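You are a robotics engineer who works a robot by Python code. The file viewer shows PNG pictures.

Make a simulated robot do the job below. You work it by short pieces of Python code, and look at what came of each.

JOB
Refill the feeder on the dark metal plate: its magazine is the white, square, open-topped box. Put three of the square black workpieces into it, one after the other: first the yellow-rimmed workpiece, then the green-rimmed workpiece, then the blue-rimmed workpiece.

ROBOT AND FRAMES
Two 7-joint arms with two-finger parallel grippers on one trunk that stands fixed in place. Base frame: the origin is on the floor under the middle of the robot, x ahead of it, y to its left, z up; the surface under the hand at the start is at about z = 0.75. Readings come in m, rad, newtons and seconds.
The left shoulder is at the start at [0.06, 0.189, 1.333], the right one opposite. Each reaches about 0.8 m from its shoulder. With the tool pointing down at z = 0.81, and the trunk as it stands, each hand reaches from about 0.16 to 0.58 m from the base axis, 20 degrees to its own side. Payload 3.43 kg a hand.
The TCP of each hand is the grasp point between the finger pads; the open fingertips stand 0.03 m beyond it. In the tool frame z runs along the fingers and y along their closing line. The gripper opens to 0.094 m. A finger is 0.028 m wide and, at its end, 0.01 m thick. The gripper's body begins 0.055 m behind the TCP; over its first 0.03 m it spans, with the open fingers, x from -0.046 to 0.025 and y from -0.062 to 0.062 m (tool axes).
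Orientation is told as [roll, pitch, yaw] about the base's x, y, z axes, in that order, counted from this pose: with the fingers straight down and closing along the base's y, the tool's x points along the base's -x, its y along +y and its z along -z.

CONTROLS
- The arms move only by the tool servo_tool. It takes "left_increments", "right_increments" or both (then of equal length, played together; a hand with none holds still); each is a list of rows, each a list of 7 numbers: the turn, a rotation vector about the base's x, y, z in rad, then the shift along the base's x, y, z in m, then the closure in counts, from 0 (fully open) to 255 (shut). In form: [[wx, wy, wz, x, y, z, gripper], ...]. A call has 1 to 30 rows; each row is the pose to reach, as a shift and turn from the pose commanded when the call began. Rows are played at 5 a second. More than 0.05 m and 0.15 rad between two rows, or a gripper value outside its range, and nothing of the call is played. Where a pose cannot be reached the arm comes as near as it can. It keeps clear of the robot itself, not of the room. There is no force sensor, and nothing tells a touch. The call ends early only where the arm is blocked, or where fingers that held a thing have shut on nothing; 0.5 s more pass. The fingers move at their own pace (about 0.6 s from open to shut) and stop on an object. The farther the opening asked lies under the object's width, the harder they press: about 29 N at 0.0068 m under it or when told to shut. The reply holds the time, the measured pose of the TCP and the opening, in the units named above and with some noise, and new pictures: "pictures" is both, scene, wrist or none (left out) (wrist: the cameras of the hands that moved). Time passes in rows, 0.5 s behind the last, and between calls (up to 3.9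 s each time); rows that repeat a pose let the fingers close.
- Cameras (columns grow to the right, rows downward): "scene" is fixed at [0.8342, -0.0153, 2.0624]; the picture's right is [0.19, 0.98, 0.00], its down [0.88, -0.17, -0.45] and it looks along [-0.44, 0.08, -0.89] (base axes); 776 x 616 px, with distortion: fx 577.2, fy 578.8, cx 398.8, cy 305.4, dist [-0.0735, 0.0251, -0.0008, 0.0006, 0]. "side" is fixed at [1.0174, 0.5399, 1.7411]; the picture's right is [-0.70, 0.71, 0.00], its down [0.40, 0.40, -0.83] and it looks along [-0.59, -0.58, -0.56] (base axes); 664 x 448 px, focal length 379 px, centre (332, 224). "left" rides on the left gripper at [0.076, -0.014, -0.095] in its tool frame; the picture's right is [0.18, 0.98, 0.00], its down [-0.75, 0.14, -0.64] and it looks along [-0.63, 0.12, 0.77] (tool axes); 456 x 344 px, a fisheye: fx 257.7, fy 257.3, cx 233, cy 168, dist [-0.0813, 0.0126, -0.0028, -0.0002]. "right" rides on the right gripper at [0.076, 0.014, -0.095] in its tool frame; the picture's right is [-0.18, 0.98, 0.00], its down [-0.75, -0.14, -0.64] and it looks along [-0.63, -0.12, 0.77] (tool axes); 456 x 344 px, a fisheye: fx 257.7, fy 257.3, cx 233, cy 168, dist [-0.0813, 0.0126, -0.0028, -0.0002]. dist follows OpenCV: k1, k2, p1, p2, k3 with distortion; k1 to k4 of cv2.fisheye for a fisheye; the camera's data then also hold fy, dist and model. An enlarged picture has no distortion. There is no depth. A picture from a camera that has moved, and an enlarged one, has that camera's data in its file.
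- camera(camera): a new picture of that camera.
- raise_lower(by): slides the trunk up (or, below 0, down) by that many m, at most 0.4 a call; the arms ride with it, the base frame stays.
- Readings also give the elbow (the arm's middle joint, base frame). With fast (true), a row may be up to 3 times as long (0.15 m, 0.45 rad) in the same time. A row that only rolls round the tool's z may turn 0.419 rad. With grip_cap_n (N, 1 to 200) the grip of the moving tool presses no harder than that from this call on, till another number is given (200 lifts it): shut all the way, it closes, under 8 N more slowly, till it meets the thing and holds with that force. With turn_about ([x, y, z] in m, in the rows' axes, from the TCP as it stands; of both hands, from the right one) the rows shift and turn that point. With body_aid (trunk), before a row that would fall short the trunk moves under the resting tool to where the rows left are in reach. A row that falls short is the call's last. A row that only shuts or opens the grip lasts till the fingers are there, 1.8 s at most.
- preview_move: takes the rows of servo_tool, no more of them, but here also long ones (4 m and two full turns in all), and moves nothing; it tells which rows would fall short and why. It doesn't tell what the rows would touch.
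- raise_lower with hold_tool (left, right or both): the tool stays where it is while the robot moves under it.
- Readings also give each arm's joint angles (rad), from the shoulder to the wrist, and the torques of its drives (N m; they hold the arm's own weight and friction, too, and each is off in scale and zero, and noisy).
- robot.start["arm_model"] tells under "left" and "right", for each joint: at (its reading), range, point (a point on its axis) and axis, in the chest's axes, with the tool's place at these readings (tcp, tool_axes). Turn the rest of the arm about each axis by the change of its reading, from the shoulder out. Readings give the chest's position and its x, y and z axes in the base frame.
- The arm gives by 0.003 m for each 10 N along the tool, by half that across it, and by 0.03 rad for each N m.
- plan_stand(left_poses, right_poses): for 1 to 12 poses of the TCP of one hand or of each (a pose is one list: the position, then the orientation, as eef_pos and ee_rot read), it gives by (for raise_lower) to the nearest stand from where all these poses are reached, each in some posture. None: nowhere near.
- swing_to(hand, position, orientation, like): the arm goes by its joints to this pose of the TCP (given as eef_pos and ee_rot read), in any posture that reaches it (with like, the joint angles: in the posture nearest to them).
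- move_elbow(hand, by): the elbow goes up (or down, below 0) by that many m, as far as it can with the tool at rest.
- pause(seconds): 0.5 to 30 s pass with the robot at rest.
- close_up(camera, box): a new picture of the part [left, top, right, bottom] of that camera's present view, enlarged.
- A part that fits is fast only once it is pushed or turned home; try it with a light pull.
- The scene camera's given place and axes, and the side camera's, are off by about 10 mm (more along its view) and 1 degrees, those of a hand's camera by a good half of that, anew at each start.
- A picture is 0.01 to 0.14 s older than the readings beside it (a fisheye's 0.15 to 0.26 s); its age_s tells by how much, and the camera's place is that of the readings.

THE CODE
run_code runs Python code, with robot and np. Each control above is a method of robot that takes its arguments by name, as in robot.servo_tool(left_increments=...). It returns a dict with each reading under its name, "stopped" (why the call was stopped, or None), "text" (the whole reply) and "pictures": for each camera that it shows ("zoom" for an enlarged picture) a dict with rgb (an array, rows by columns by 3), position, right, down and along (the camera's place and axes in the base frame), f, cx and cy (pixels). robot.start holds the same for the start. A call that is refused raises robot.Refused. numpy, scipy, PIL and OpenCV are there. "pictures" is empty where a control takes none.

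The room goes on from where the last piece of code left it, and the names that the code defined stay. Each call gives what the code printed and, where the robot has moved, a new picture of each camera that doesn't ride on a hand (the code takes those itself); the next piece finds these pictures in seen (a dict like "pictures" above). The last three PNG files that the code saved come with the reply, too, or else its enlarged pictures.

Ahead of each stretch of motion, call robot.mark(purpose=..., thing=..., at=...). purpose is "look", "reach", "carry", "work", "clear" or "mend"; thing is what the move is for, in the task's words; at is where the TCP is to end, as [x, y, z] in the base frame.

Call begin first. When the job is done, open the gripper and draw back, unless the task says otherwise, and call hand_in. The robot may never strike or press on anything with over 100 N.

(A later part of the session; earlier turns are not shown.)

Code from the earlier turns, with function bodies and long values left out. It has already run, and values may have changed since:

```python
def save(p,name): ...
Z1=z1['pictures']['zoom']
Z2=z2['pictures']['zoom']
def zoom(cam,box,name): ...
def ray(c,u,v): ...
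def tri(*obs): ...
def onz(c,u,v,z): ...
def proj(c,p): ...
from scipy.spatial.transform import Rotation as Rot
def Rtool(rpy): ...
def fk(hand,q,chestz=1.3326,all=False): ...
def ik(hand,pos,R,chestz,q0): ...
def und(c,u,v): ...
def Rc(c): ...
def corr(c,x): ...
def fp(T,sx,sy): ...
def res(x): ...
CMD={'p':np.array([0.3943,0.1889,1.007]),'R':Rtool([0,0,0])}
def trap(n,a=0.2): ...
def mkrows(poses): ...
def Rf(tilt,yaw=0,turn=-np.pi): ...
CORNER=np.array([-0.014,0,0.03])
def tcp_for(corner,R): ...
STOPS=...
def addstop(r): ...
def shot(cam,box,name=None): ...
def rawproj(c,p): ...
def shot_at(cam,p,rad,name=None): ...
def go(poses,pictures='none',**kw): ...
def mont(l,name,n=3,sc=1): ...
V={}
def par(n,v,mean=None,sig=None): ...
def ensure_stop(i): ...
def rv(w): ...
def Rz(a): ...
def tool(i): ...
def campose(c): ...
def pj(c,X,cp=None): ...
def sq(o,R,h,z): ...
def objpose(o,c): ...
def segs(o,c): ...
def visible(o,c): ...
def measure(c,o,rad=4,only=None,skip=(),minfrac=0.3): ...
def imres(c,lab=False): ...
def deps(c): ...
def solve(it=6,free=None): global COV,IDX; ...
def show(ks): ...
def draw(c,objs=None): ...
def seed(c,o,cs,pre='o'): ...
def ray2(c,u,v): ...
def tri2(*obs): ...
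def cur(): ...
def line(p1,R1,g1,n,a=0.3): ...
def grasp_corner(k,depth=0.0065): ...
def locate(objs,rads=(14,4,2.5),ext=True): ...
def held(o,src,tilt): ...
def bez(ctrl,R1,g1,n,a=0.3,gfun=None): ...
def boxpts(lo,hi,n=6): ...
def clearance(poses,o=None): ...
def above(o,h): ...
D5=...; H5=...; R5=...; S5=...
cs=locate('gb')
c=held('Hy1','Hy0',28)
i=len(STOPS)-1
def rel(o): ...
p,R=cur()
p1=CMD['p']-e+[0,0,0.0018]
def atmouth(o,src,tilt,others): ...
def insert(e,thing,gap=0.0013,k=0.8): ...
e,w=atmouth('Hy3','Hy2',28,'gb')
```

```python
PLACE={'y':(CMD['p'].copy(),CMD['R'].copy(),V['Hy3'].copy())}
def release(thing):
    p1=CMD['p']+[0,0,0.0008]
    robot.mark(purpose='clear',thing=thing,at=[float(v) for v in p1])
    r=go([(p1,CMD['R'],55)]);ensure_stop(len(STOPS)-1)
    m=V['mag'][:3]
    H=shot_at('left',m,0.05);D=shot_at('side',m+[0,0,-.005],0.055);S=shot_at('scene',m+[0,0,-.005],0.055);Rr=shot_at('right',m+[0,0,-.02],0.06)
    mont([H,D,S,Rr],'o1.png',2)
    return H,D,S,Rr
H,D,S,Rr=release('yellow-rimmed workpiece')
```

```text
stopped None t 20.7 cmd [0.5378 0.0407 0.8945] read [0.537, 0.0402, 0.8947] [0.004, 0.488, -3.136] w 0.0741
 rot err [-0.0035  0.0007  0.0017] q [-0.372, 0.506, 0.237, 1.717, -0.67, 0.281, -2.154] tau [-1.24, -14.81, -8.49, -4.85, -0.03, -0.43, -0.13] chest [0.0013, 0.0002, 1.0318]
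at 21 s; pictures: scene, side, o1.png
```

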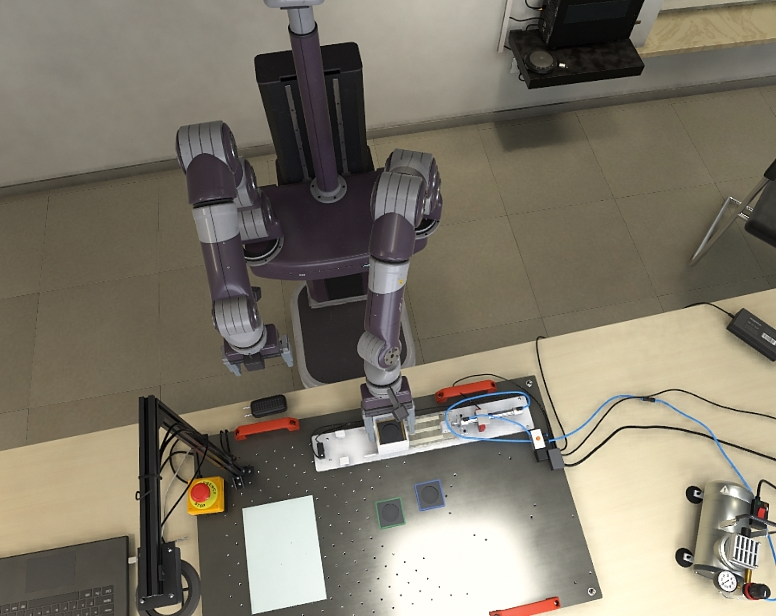

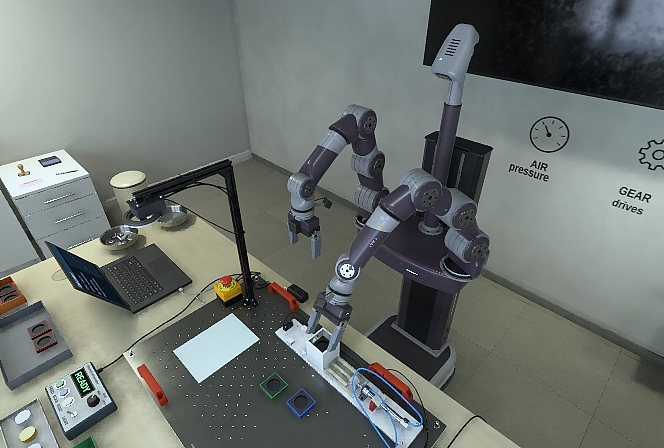

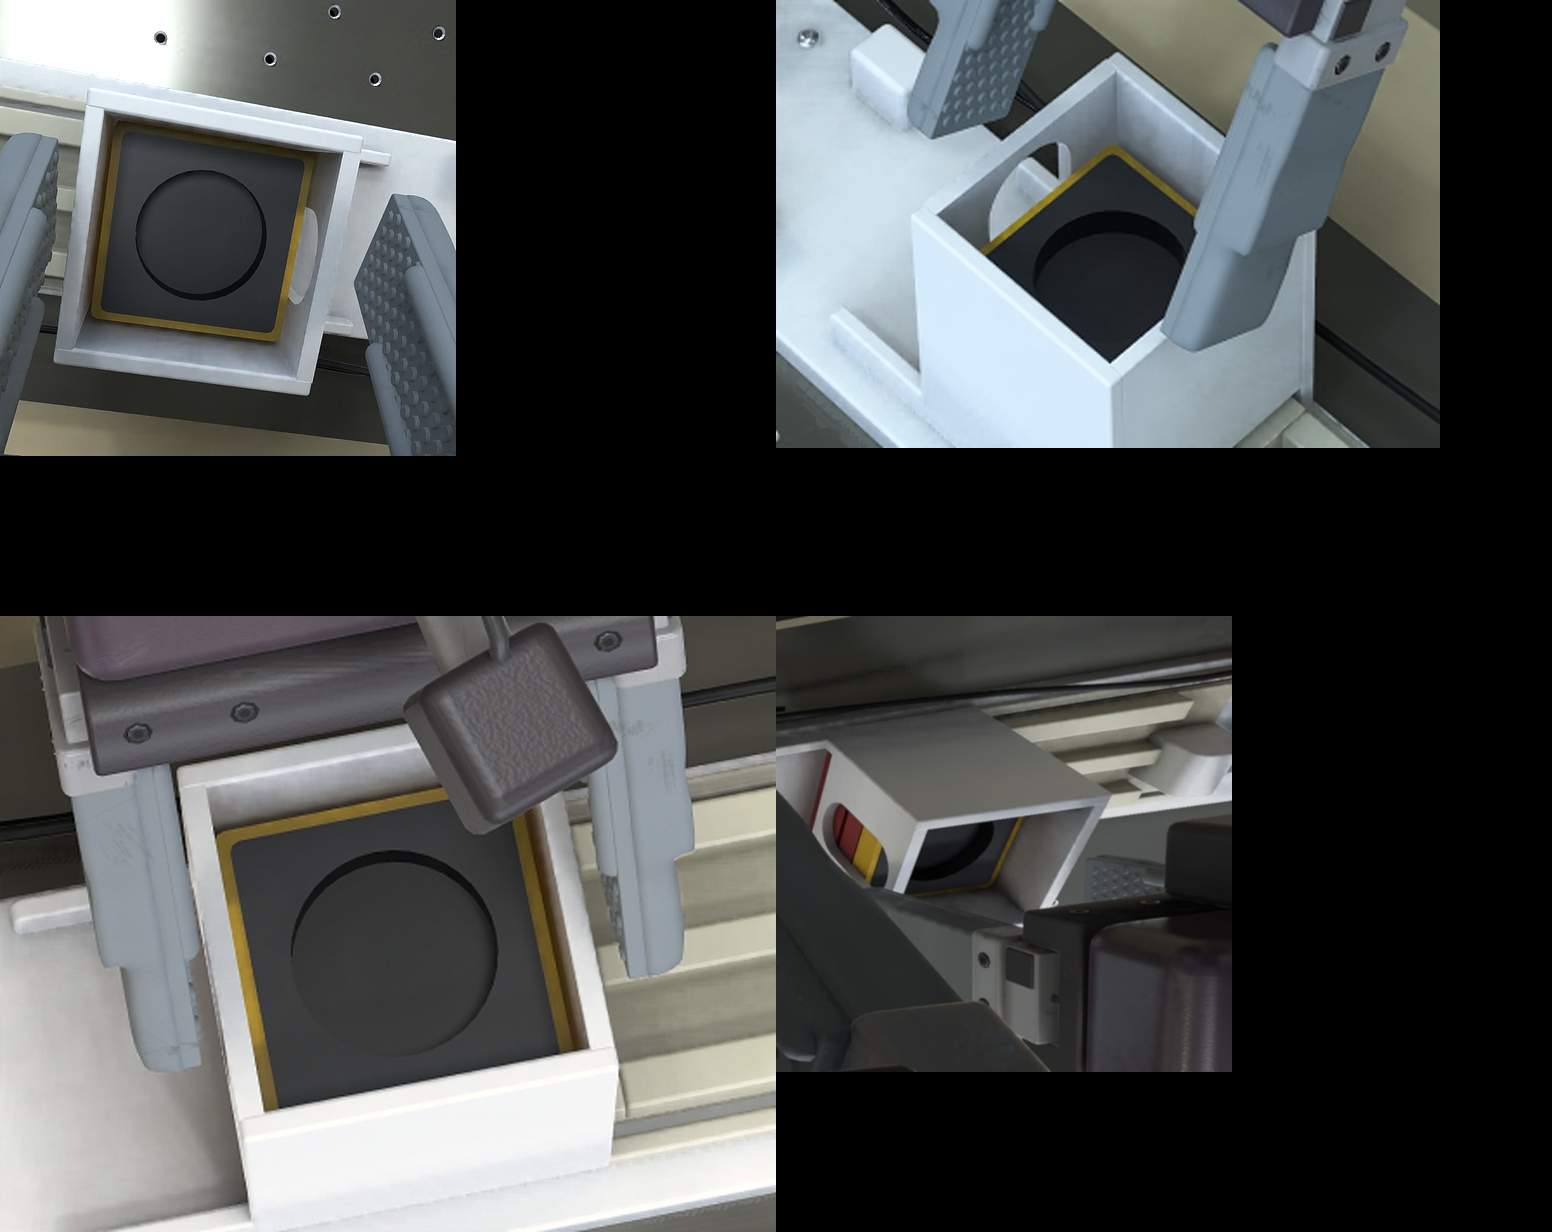

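```python
def instack(o,z,H,D,S,others=''):
    i=len(STOPS)-1
    if others: locate(others)
    par(o,[V['mag'][0],V['mag'][1],z,0,0,0.003],sig=[.003]*3+[.05]*3)
    for rad in (6,4,2.5):
        measure(H,'mag',min(rad,4));measure(H,o,rad,only=['ix+','ix-','iy+','iy-']);measure(D,o,rad,only=['ix-','iy-']);measure(S,o,rad,only=['ix-','iy-','iy+'])
        solve(4,[o,f'T{i}'])
    show([o]);print('top below rim',V['mag'][2]-V[o][2])
instack('Py',0.8372,H,D,S,'gb')
solve(4);show(['mag','magd','pd','z0','g','b','Py'])
for k,i in [('Hy2',6),('Hy3',7)]:
    t,Ro=objpose(k,{'stop':i});print(k,(t+Ro@[0,0,-.012]-V['mag'][:3])*1000)
R1=Rf(28,0.001);p3=tcp_for(grasp_corner('g'),R1)-np.array([-0.0013,0.0008,0.0016])
poses=bez([CMD['p']+[0.03,0,0.05],p3+[-0.02,0,0.115],p3],R1,55,15)
print(clearance(poses));print(np.array([p for p,_,_ in poses]))
pr=robot.preview_move(left_increments=mkrows(poses));print(pr['text'])
mont([draw(H),draw(D),draw(S)],'o1.png')
```

```text
n 28 med 0.59 >3: 0
n 28 med 0.6 >3: 0
tool [0.5361 0.0407 0.894 ] minus cmd [-0.0017 -0.     -0.0005] rot [-0.0031  0.0012  0.0038] corner [0.5378 0.0406 0.8609]
n 60 med 0.65 >3: 0
n 62 med 0.63 >3: 2
n 62 med 0.64 >3: 2
Py [ 0.5411  0.0402  0.8378 -0.0109  0.0073  0.0114] +- [0.0001 0.     0.0002 0.0091 0.0084 0.0019]
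top below rim 0.024222346039233345
n 758 med 0.38 >3: 11
mag [0.5411 0.0408 0.8617 0.002 ] +- [0.0004 0.0003 0.0006 0.0016]
magd [0.0336 0.0291 0.073 ] +- [0.0001 0.0001 0.005 ]
pd [0.028  0.0256 0.0111 0.0004] +- [0.     0.     0.0001 0.    ]
z0 [0.7785] +- [0.0007]
g [0.6997 0.0097 0.0018] +- [0.0004 0.0004 0.0015]
b [0.6796 0.0995 0.0017] +- [0.0004 0.0004 0.0015]
Py [ 0.5413  0.0402  0.8376 -0.0084  0.0055  0.0102] +- [0.0004 0.0003 0.0007 0.0091 0.0084 0.0023]
Hy2 [-0.4607  0.6559  2.2029]
Hy3 [-0.0522 -0.4691 -5.0529]
[0.0034 0.0072 0.0146 0.022  0.029  0.0418 0.0565 0.0674 0.0573 0.0499
 0.0476 0.045  0.0423 0.0403 0.0394]
[[0.5391 0.0407 0.8966]
 [0.5436 0.0404 0.9023]
 [0.5526 0.0393 0.9102]
 [0.5675 0.0367 0.9178]
 [0.5878 0.0324 0.9215]
 [0.6089 0.0276 0.9198]
 [0.6291 0.0228 0.9131]
 [0.6474 0.0185 0.9021]
 [0.6632 0.0148 0.8876]
 [0.6761 0.012  0.8704]
 [0.6858 0.0101 0.8516]
 [0.6915 0.0092 0.8357]
 [0.6946 0.0089 0.824 ]
 [0.6961 0.0089 0.8169]
 [0.6965 0.0089 0.8145]]
every row is in reach
at 21 s; pictures: scene, side
```

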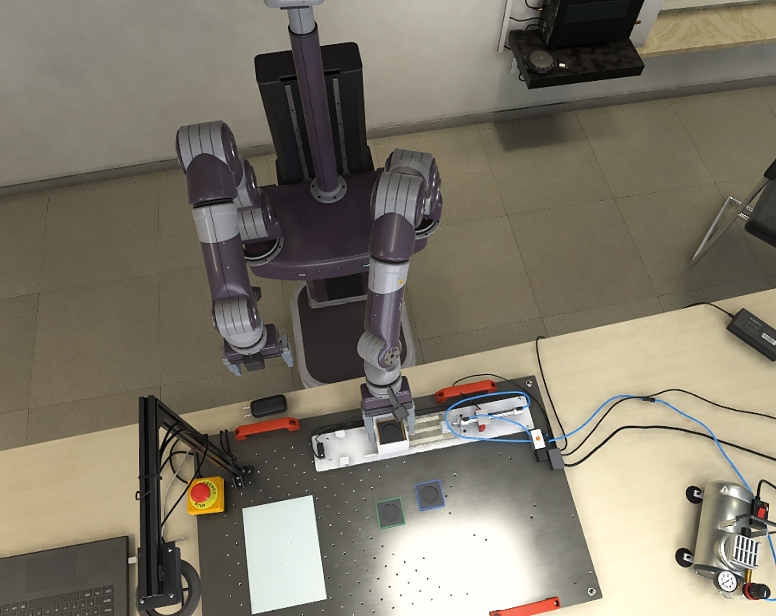

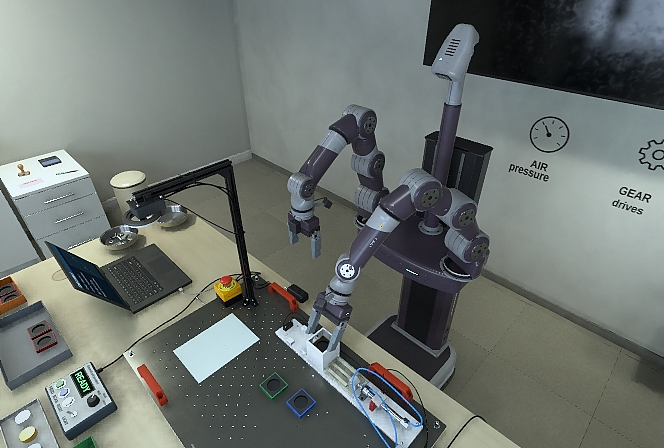

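```python
robot.mark(purpose='reach',thing='green-rimmed workpiece',at=[float(v) for v in p3])
r=go(poses)
cs=locate('gb')
p,R=cur();dg=grasp_corner('g')-(p+R@CORNER);print('to go',dg)
D3=shot_at('side',[V['g'][0],V['g'][1],0.795],0.055)
mont([draw(c,list(c['E'])+['F']) for c in cs]+[draw(D3,['g','F'])],'o2.png')
```

```text
stopped None t 24.7 cmd [0.6965 0.0089 0.8145] read [0.6959, 0.0091, 0.8167] [0.004, 0.488, -3.136] w 0.0741
 rot err [-0.0035  0.0007  0.0027] q [-0.323, 1.288, -0.056, 0.838, -0.262, 0.621, -2.635] tau [-1.04, -20.44, -10.65, -6.32, 0.03, -0.53, -0.17] chest [0.0023, -0.0005, 1.0321]
n 28 med 0.38 >3: 0
n 30 med 0.38 >3: 0
tool [0.6959 0.0081 0.8147] minus cmd [-0.0006 -0.0008  0.0002] rot [-0.0029  0.001   0.005 ] corner [0.6975 0.008  0.7817]
to go [-0.0006  0.0017  0.0014]
at 25 s; pictures: scene, side, o2.png
```

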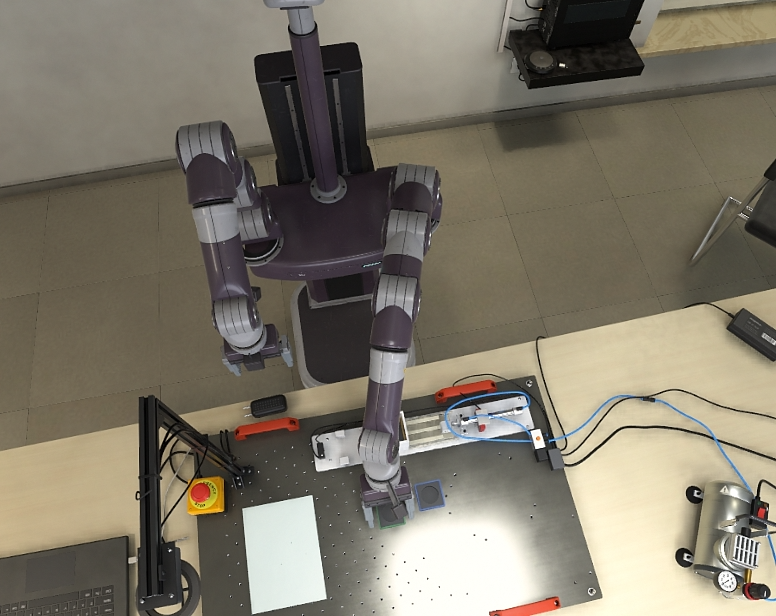

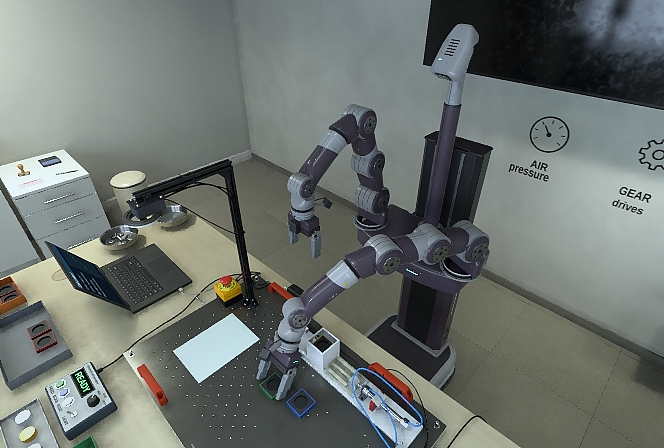

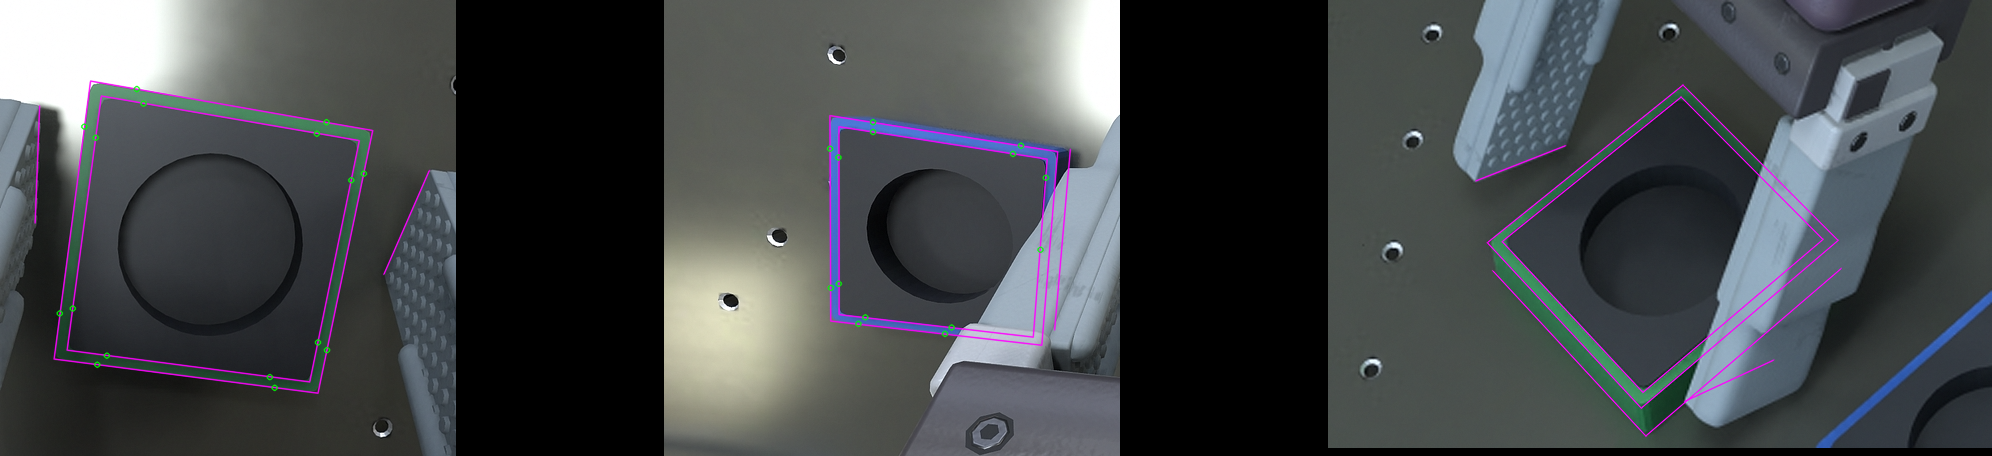

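```python
p1=CMD['p']+[-0.0003,0.0012,0.0016]
robot.mark(purpose='reach',thing='green-rimmed workpiece',at=[float(v) for v in p1])
r=go([(p1,CMD['R'],70),(p1,CMD['R'],255)],grip_cap_n=18)
cs=locate('b')
c=held('Hg0','g',28)
D4=shot_at('side',[V['g'][0],V['g'][1],0.795],0.055)
mont([draw(c,['Hg0','F']),draw(D4,['Hg0','F']),D4],'o1.png')
```

```text
stopped None t 25.8 cmd [0.6962 0.0101 0.8161] read [0.6962, 0.0105, 0.8187] [-0.002, 0.486, 3.137] w 0.0551
 rot err [ 0.0018  0.0027 -0.0047] q [-0.321, 1.281, -0.056, 0.843, -0.255, 0.623, -2.649] tau [-1.55, -19.68, -10.56, -6.26, 0.08, -0.54, -0.19] chest [0.0022, -0.0004, 1.0321]
n 16 med 0.29 >3: 0
n 16 med 0.33 >3: 0
tool [0.6953 0.0096 0.8172] minus cmd [-0.0009 -0.0004  0.0011] rot [ 0.0014  0.0028 -0.0043] corner [0.6969 0.0097 0.7841]
n 16 med 0.22 >3: 2
n 16 med 0.18 >3: 0
n 16 med 0.2 >3: 0
Hg0 [ 0.0045 -0.0002 -0.0277 -0.001  -0.0041  0.0023] +- [0.     0.0001 0.0002 0.0086 0.0077 0.0017]
 corner in levelled tool frame [ 0.0017 -0.     -0.0331]
at 26 s; pictures: scene, side, o1.png
```

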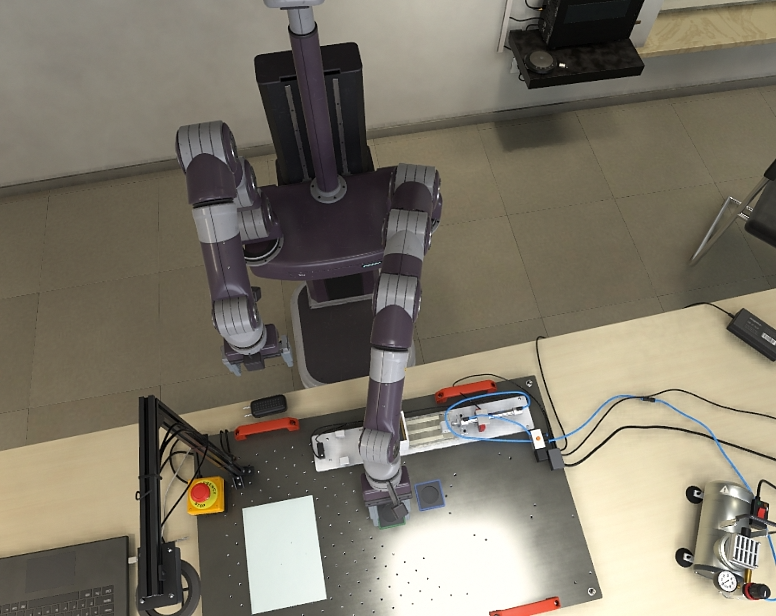

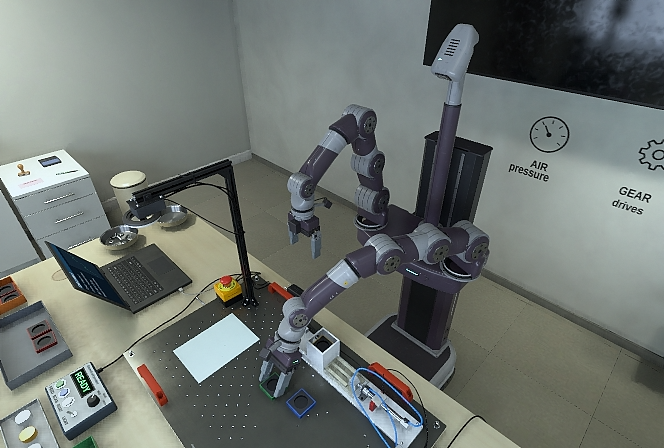

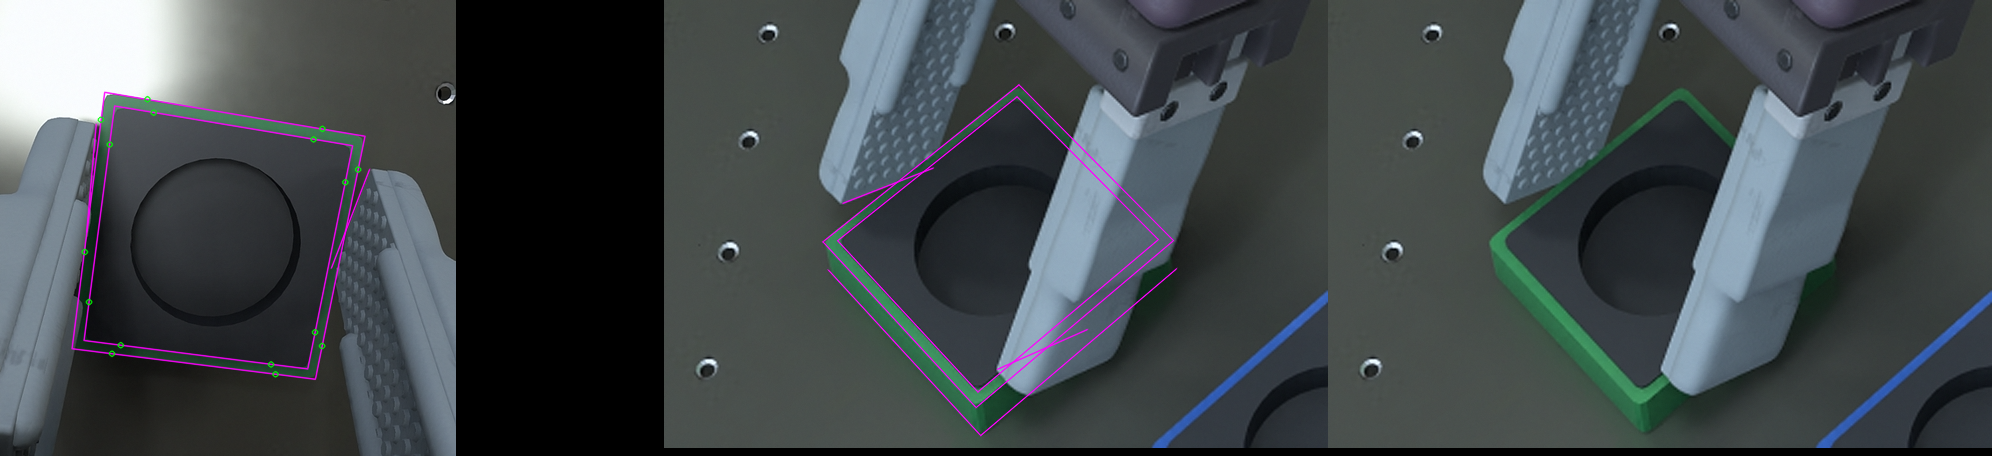

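```python
p3=above('Hg0',0.004)-np.array([-0.0011,0.0,0.0015]);print(p3)
poses=bez([CMD['p']+[-0.005,0,0.125],p3+[0.012,-0.003,0.065],p3],Rf(28,0.002),255,17)
cl=clearance(poses,'Hg0');print(cl)
pr=robot.preview_move(left_increments=mkrows(poses));print(pr['text'])
if 'every row' in pr['text'] and cl[:-3].min()>0.012:
    robot.mark(purpose='carry',thing='green-rimmed workpiece',at=[float(v) for v in p3])
    r=go(poses)
    e,w=atmouth('Hg1','Hg0',28,'b')
```

```text
[0.5377 0.041  0.9039]
[0.041  0.0433 0.0471 0.0509 0.0543 0.0606 0.0655 0.0522 0.0413 0.0353
 0.0362 0.0351 0.0286 0.0192 0.0103 0.0045 0.0025]
every row is in reach
stopped None t 29.6 cmd [0.5377 0.041  0.9039] read [0.5369, 0.0416, 0.9058] [-0.003, 0.484, 3.139] w 0.0551
 rot err [ 0.0027  0.0047 -0.0032] q [-0.37, 0.48, 0.239, 1.71, -0.597, 0.305, -2.238] tau [-1.26, -14.03, -8.5, -5.57, -0.08, -0.47, -0.11] chest [0.0011, -0.0001, 1.0338]
n 14 med 0.21 >3: 0
n 14 med 0.21 >3: 0
tool [0.5359 0.0411 0.9056] minus cmd [-0.0018  0.0001  0.0017] rot [ 0.0027  0.0049 -0.0037] corner [0.5374 0.0412 0.8725]
n 16 med 0.31 >3: 1
n 16 med 0.36 >3: 1
n 16 med 0.17 >3: 0
Hg1 [ 0.0045 -0.0001 -0.0279 -0.0008 -0.0029  0.0018] +- [0.     0.0001 0.0002 0.009  0.008  0.0017]
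 corner in levelled tool frame [ 0.0017 -0.     -0.0331]
n 50 med 0.34 >3: 2
n 48 med 0.27 >3: 0
bottom centre - mouth (mm) [-0.86  0.17  4.28] rot [ 0.0006  0.0068 -0.0023]
minus cmd [-0.0018  0.      0.0019] finger corner over rim 0.011040506452177912
left 14 0.4 []
left 16 0.42 []
left 2 1.19 []
side 10 0.62 []
scene 6 0.69 []
at 30 s; pictures: scene, side, o1.png
```

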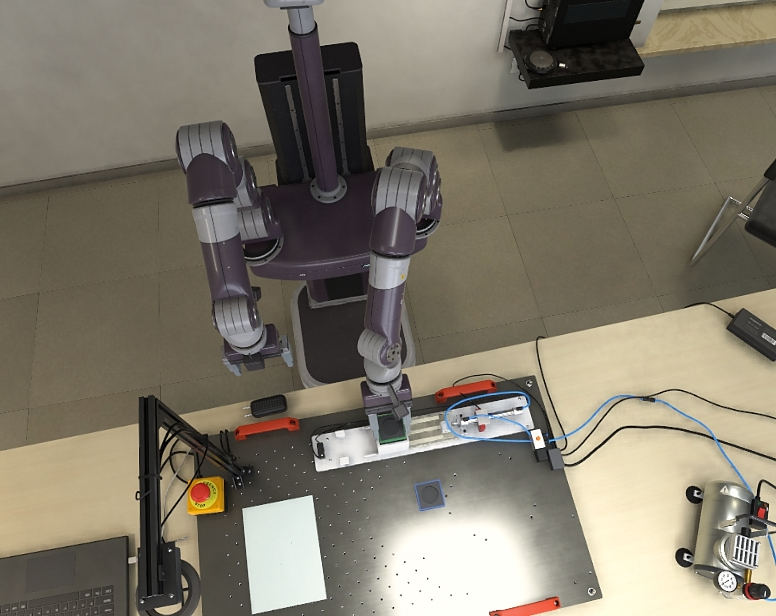

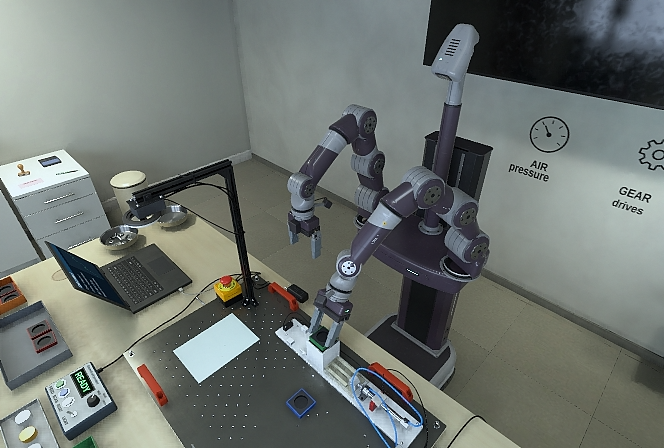

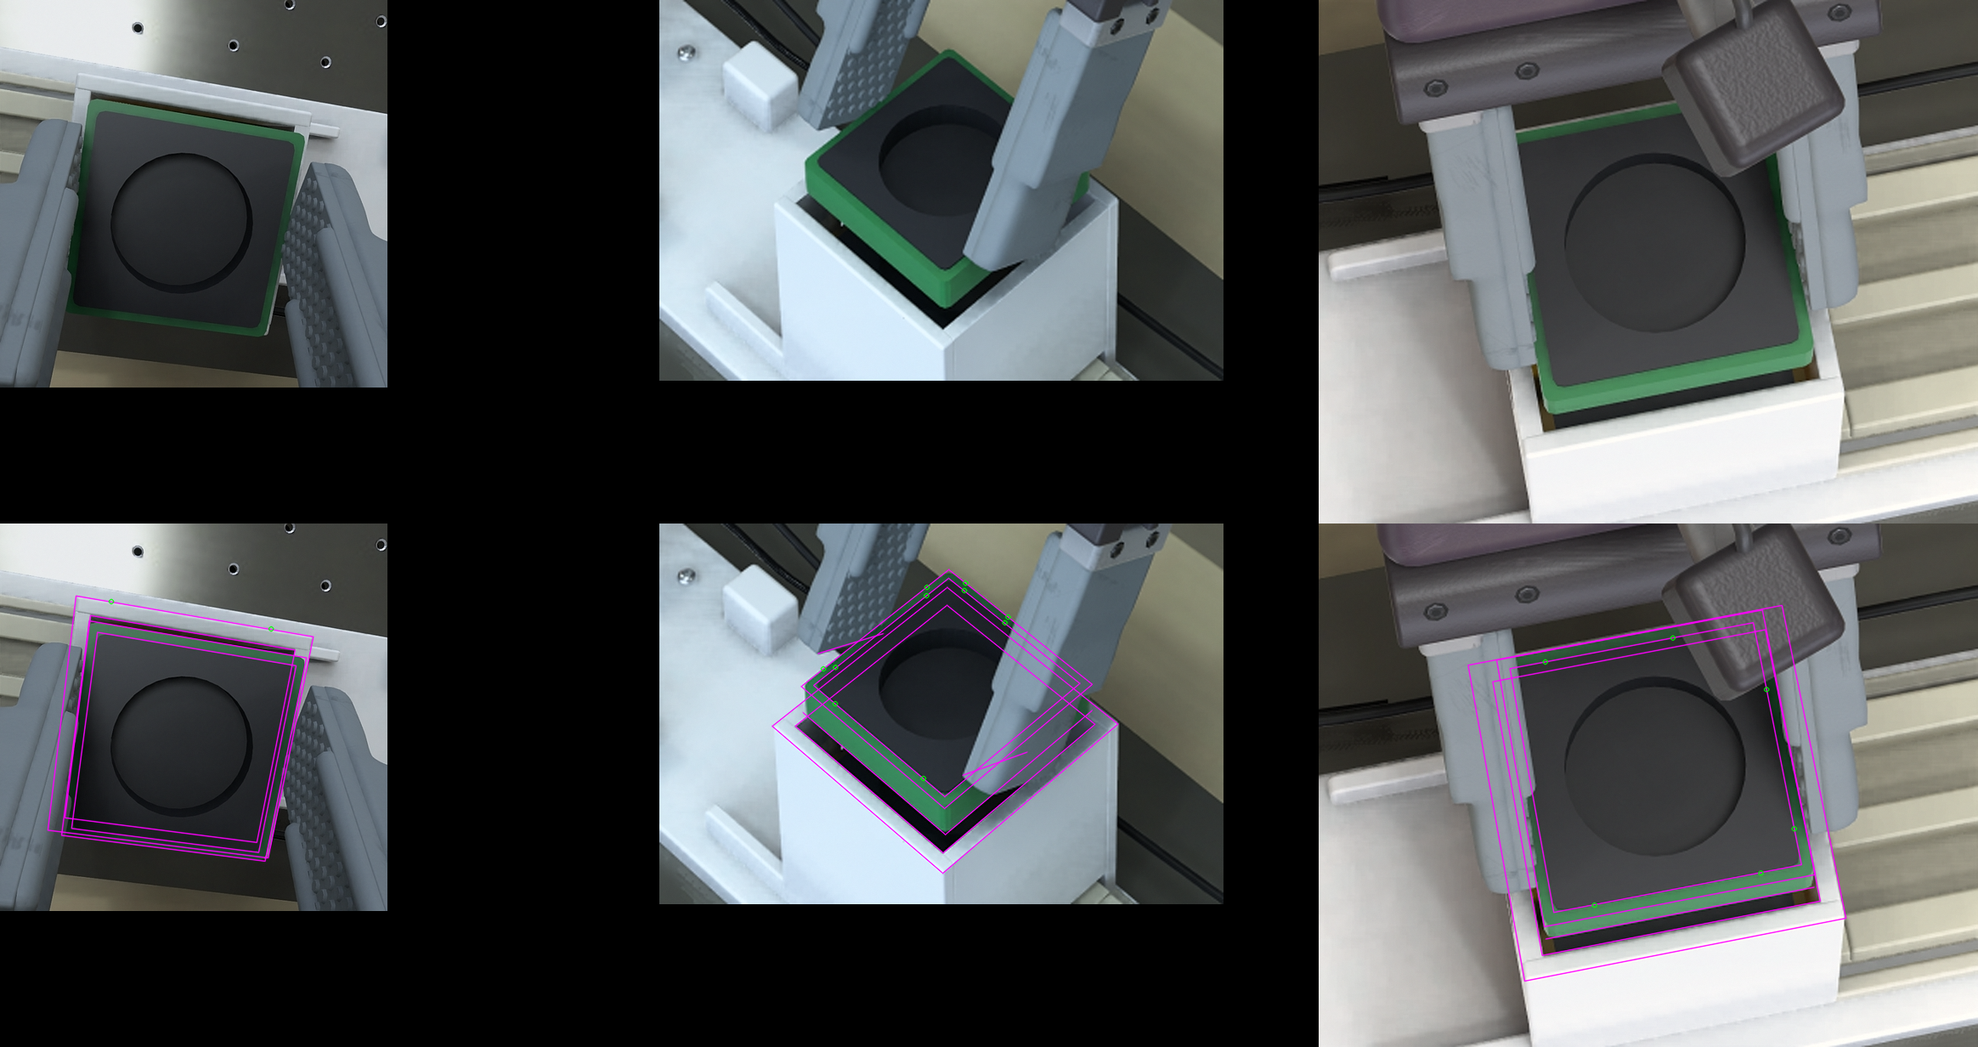

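```python
r=insert(e,'green-rimmed workpiece',gap=0.002,k=0.9)
e,w=atmouth('Hg2','Hg1',28,'b')
```

```text
stopped None t 30.9 cmd [0.5385 0.0408 0.8949] read [0.5377, 0.04, 0.8972] [-0.003, 0.484, 3.141] w 0.0551
 rot err [ 0.0026  0.0047 -0.0012] q [-0.37, 0.496, 0.26, 1.695, -0.635, 0.29, -2.196] tau [-1.26, -14.94, -8.93, -5.34, 0.07, -0.38, -0.21] chest [0.0011, -0.0001, 1.0338]
n 14 med 0.22 >3: 0
n 14 med 0.22 >3: 0
tool [0.5375 0.0398 0.8964] minus cmd [-0.0009 -0.001   0.0015] rot [ 0.0027  0.0049 -0.0019] corner [0.5391 0.0399 0.8634]
n 16 med 0.38 >3: 2
n 16 med 0.39 >3: 2
n 16 med 0.43 >3: 2
Hg2 [ 0.0047 -0.0002 -0.0276  0.008   0.0027  0.0007] +- [0.0001 0.0001 0.0002 0.009  0.0082 0.0019]
 corner in levelled tool frame [ 0.0017 -0.     -0.0331]
n 50 med 0.56 >3: 4
n 48 med 0.5 >3: 2
bottom centre - mouth (mm) [ 0.97 -1.01 -5.07] rot [ 0.0058  0.0095 -0.0014]
minus cmd [-0.0009 -0.0011  0.0014] finger corner over rim 0.0014561451679901971
left 14 0.46 []
left 16 1.61 [('Hg2:ox+', -3.7), ('Hg2:ox+', -3.7)]
left 2 1.14 []
side 10 1.2 []
scene 6 0.48 []
at 31 s; pictures: scene, side, o1.png
```

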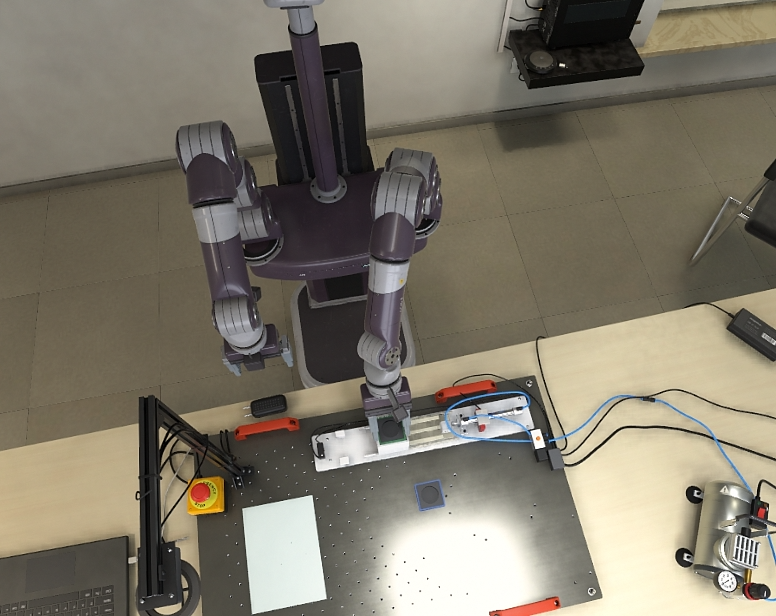

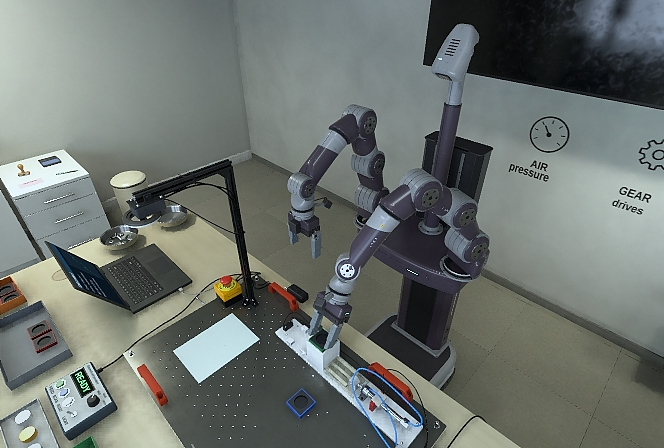

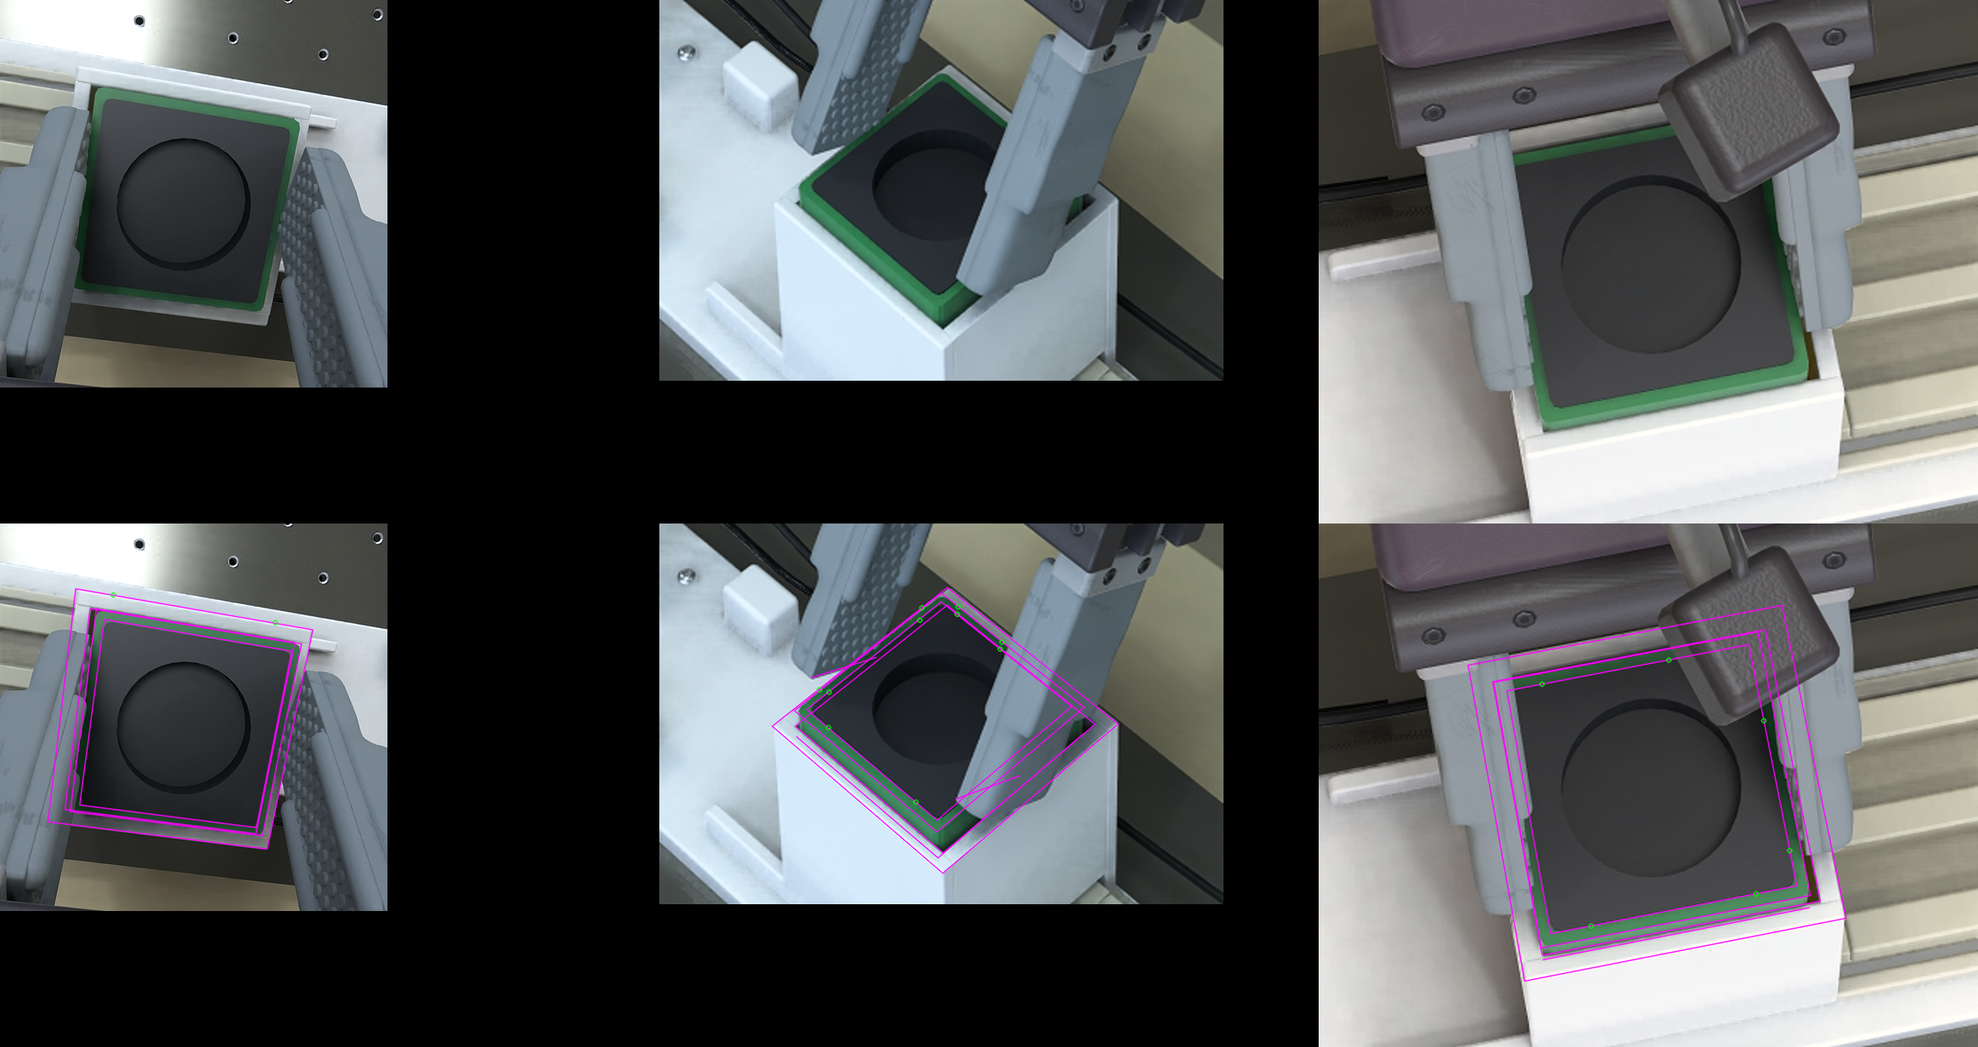

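```python
def release(thing,d=(0,0,0)):
    p1=CMD['p']+d
    robot.mark(purpose='clear',thing=thing,at=[float(v) for v in p1])
    r=go([(p1,CMD['R'],55)]);ensure_stop(len(STOPS)-1)
    m=V['mag'][:3]
    H=shot_at('left',m,0.05);D=shot_at('side',m+[0,0,-.005],0.055);S=shot_at('scene',m+[0,0,-.005],0.055);Rr=shot_at('right',m+[0,0,-.02],0.06)
    mont([H,D,S,Rr],'o1.png',2)
    return H,D,S,Rr
H,D,S,Rr=release('green-rimmed workpiece')
instack('Pg',0.8496,H,D,S,'b')
```

```text
stopped None t 31.5 cmd [0.5385 0.0408 0.8949] read [0.539, 0.0416, 0.8958] [-0.001, 0.493, 3.141] w 0.0738
 rot err [ 0.0009 -0.0043 -0.0021] q [-0.37, 0.487, 0.272, 1.695, -0.663, 0.279, -2.169] tau [-1.19, -13.97, -8.63, -5.13, 0.06, -0.39, -0.17] chest [0.0011, -0.0001, 1.0338]
n 14 med 0.29 >3: 0
n 14 med 0.28 >3: 0
tool [0.5374 0.0404 0.8956] minus cmd [-0.001  -0.0004  0.0007] rot [ 0.0009 -0.004  -0.0028] corner [0.5393 0.0404 0.8626]
n 48 med 0.46 >3: 0
n 48 med 0.45 >3: 0
n 48 med 0.45 >3: 0
Pg [0.5418 0.0405 0.8513 0.0025 0.0032 0.0043] +- [0.0001 0.     0.0002 0.0094 0.0071 0.0019]
top below rim 0.010410252335093406
at 32 s; pictures: scene, side, o1.png
```

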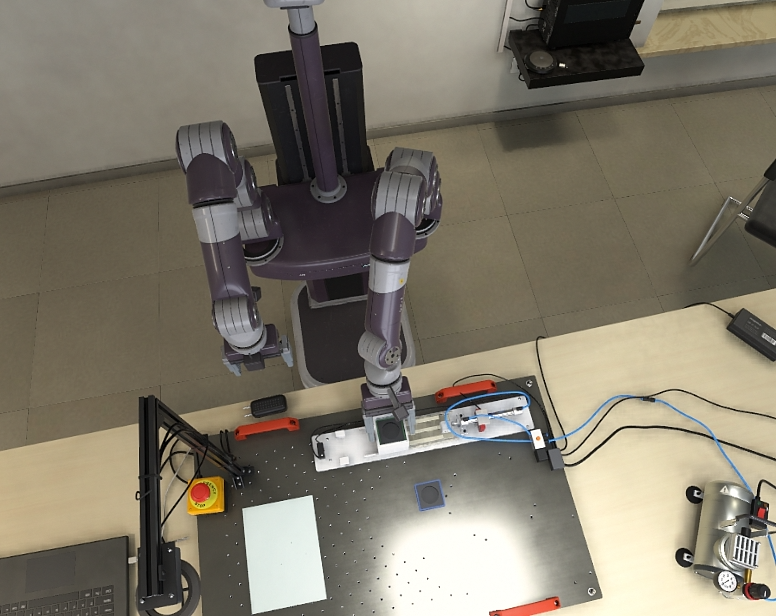

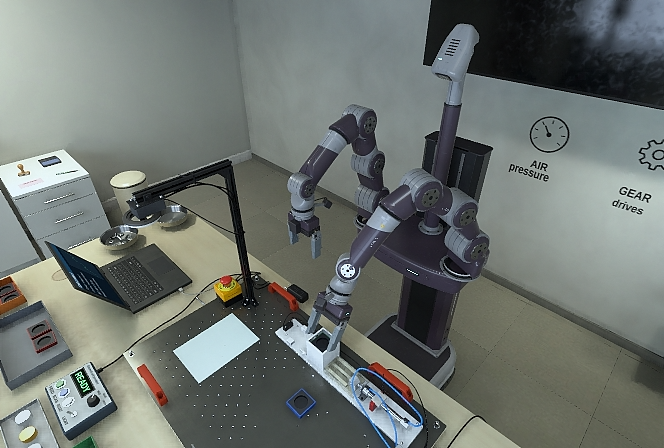

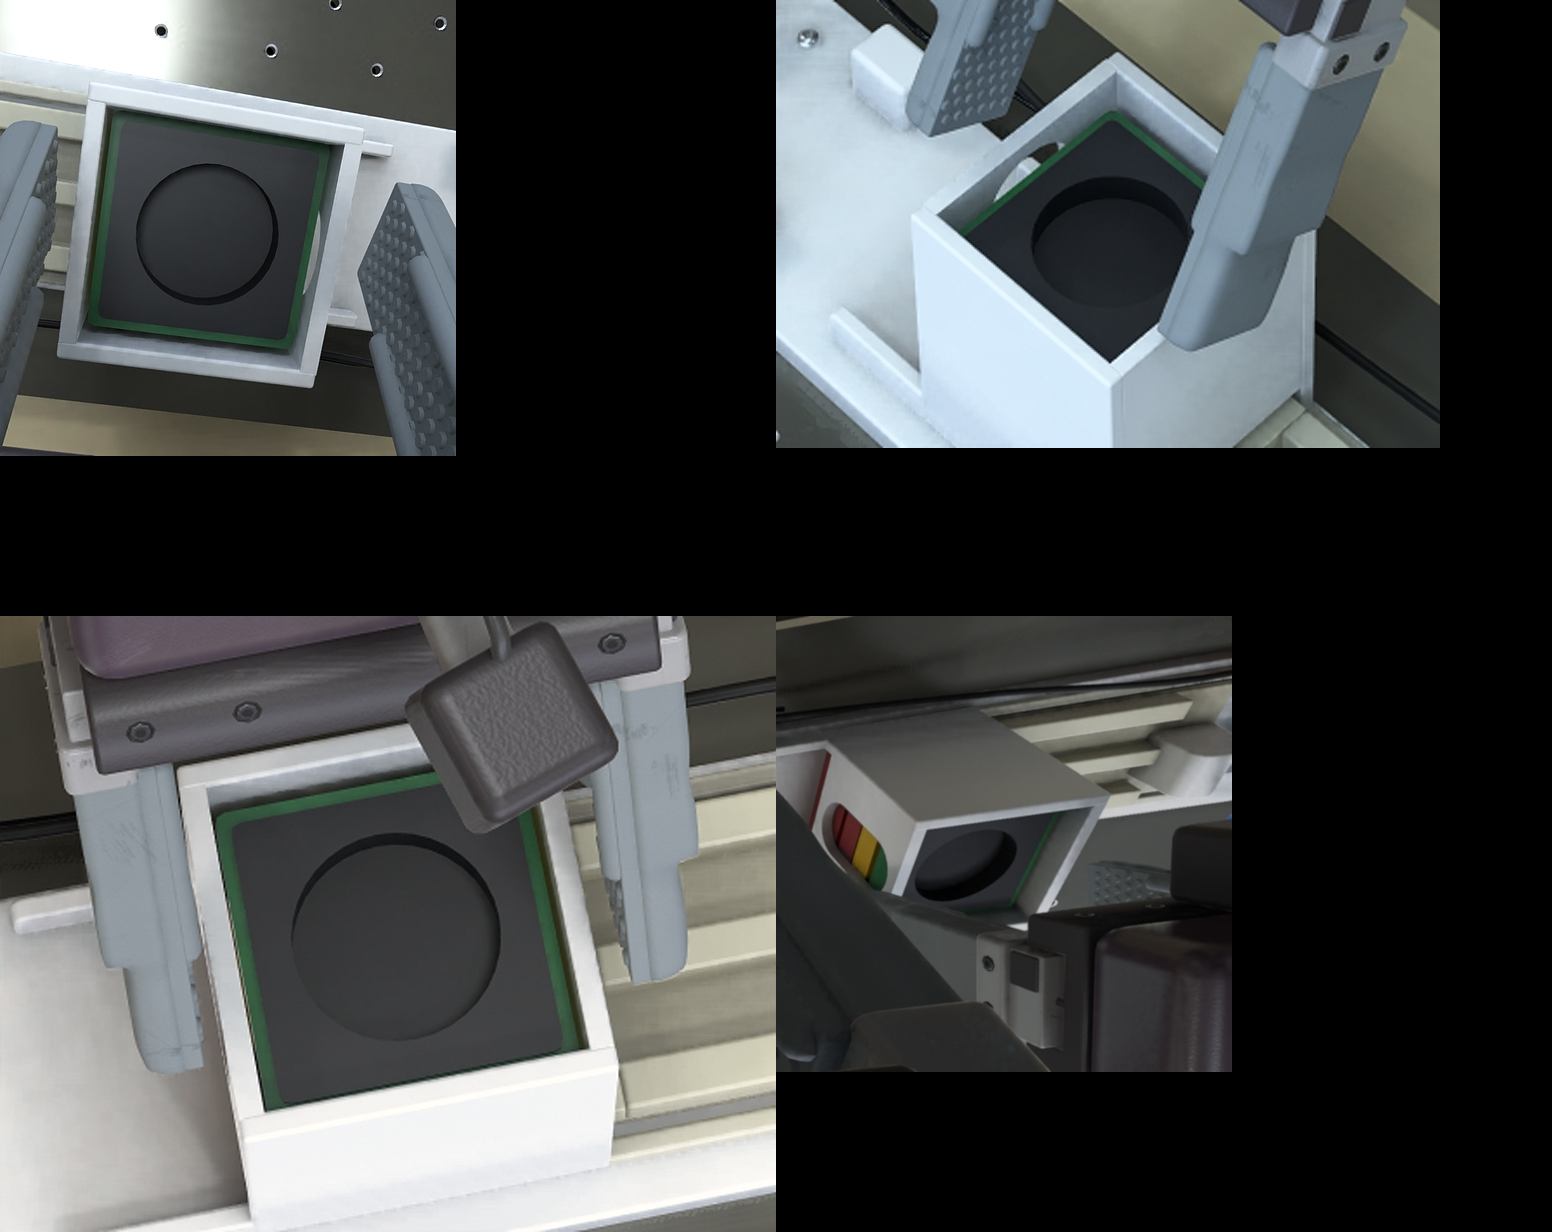

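```python
Hrel_g=H
# blue hose nearest to the blue piece: match scene points to the side view's curve
side_curve=np.array([(560,218),(535,218),(518,235),(510,260),(511,290),(521,325),(538,365),(556,405),(577,446)],float)
sc=np.concatenate([a+np.linspace(0,1,20)[:,None]*(b-a) for a,b in zip(side_curve[:-1],side_curve[1:])])
for u,v in [(613,105),(622,150),(650,178),(700,193),(770,199)]:
    best=min(((np.linalg.norm(pj(Z1,tri2((Z1,u,v),(Z2,*s)))[0]-[u,v]),tuple(tri2((Z1,u,v),(Z2,*s)))) for s in sc));print(round(best[0],1),np.array(best[1]))
for t in (28,24):
    R1=Rf(t,0.001);p3=tcp_for(grasp_corner('b',0.006),R1)-np.array([-0.0008,-0.0003,0.0008])
    poses=bez([CMD['p']+[0.03,0,0.05],p3+[-0.015,0,0.115],p3],R1,55,15)
    print(t,clearance(poses));X=boxpts([-.046,-.07,-.11],[.025,.07,-.04],2)@R1.T+p3;print(X.min(0),X.max(0))
    print(robot.preview_move(left_increments=mkrows(poses))['text'])
```

```text
0.4 [0.5301 0.1646 0.8408]
0.2 [0.551  0.1661 0.8237]
0.0 [0.5618 0.182  0.7927]
0.0 [0.5512 0.226  0.6807]
0.1 [0.6131 0.2179 0.9258]
28 [0.0035 0.0073 0.0147 0.0224 0.028  0.0374 0.0491 0.0577 0.0538 0.0405
 0.0319 0.0287 0.0256 0.0234 0.0225]
[0.5835 0.0297 0.8295] [0.6792 0.1698 0.9247]
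every row is in reach
24 [0.0035 0.0073 0.0148 0.0224 0.028  0.0374 0.0491 0.0585 0.0576 0.0454
 0.0373 0.0349 0.0327 0.0314 0.0307]
[0.5913 0.0297 0.8337] [0.6848 0.1698 0.9265]
every row is in reach
at 32 s; pictures: scene, side
```

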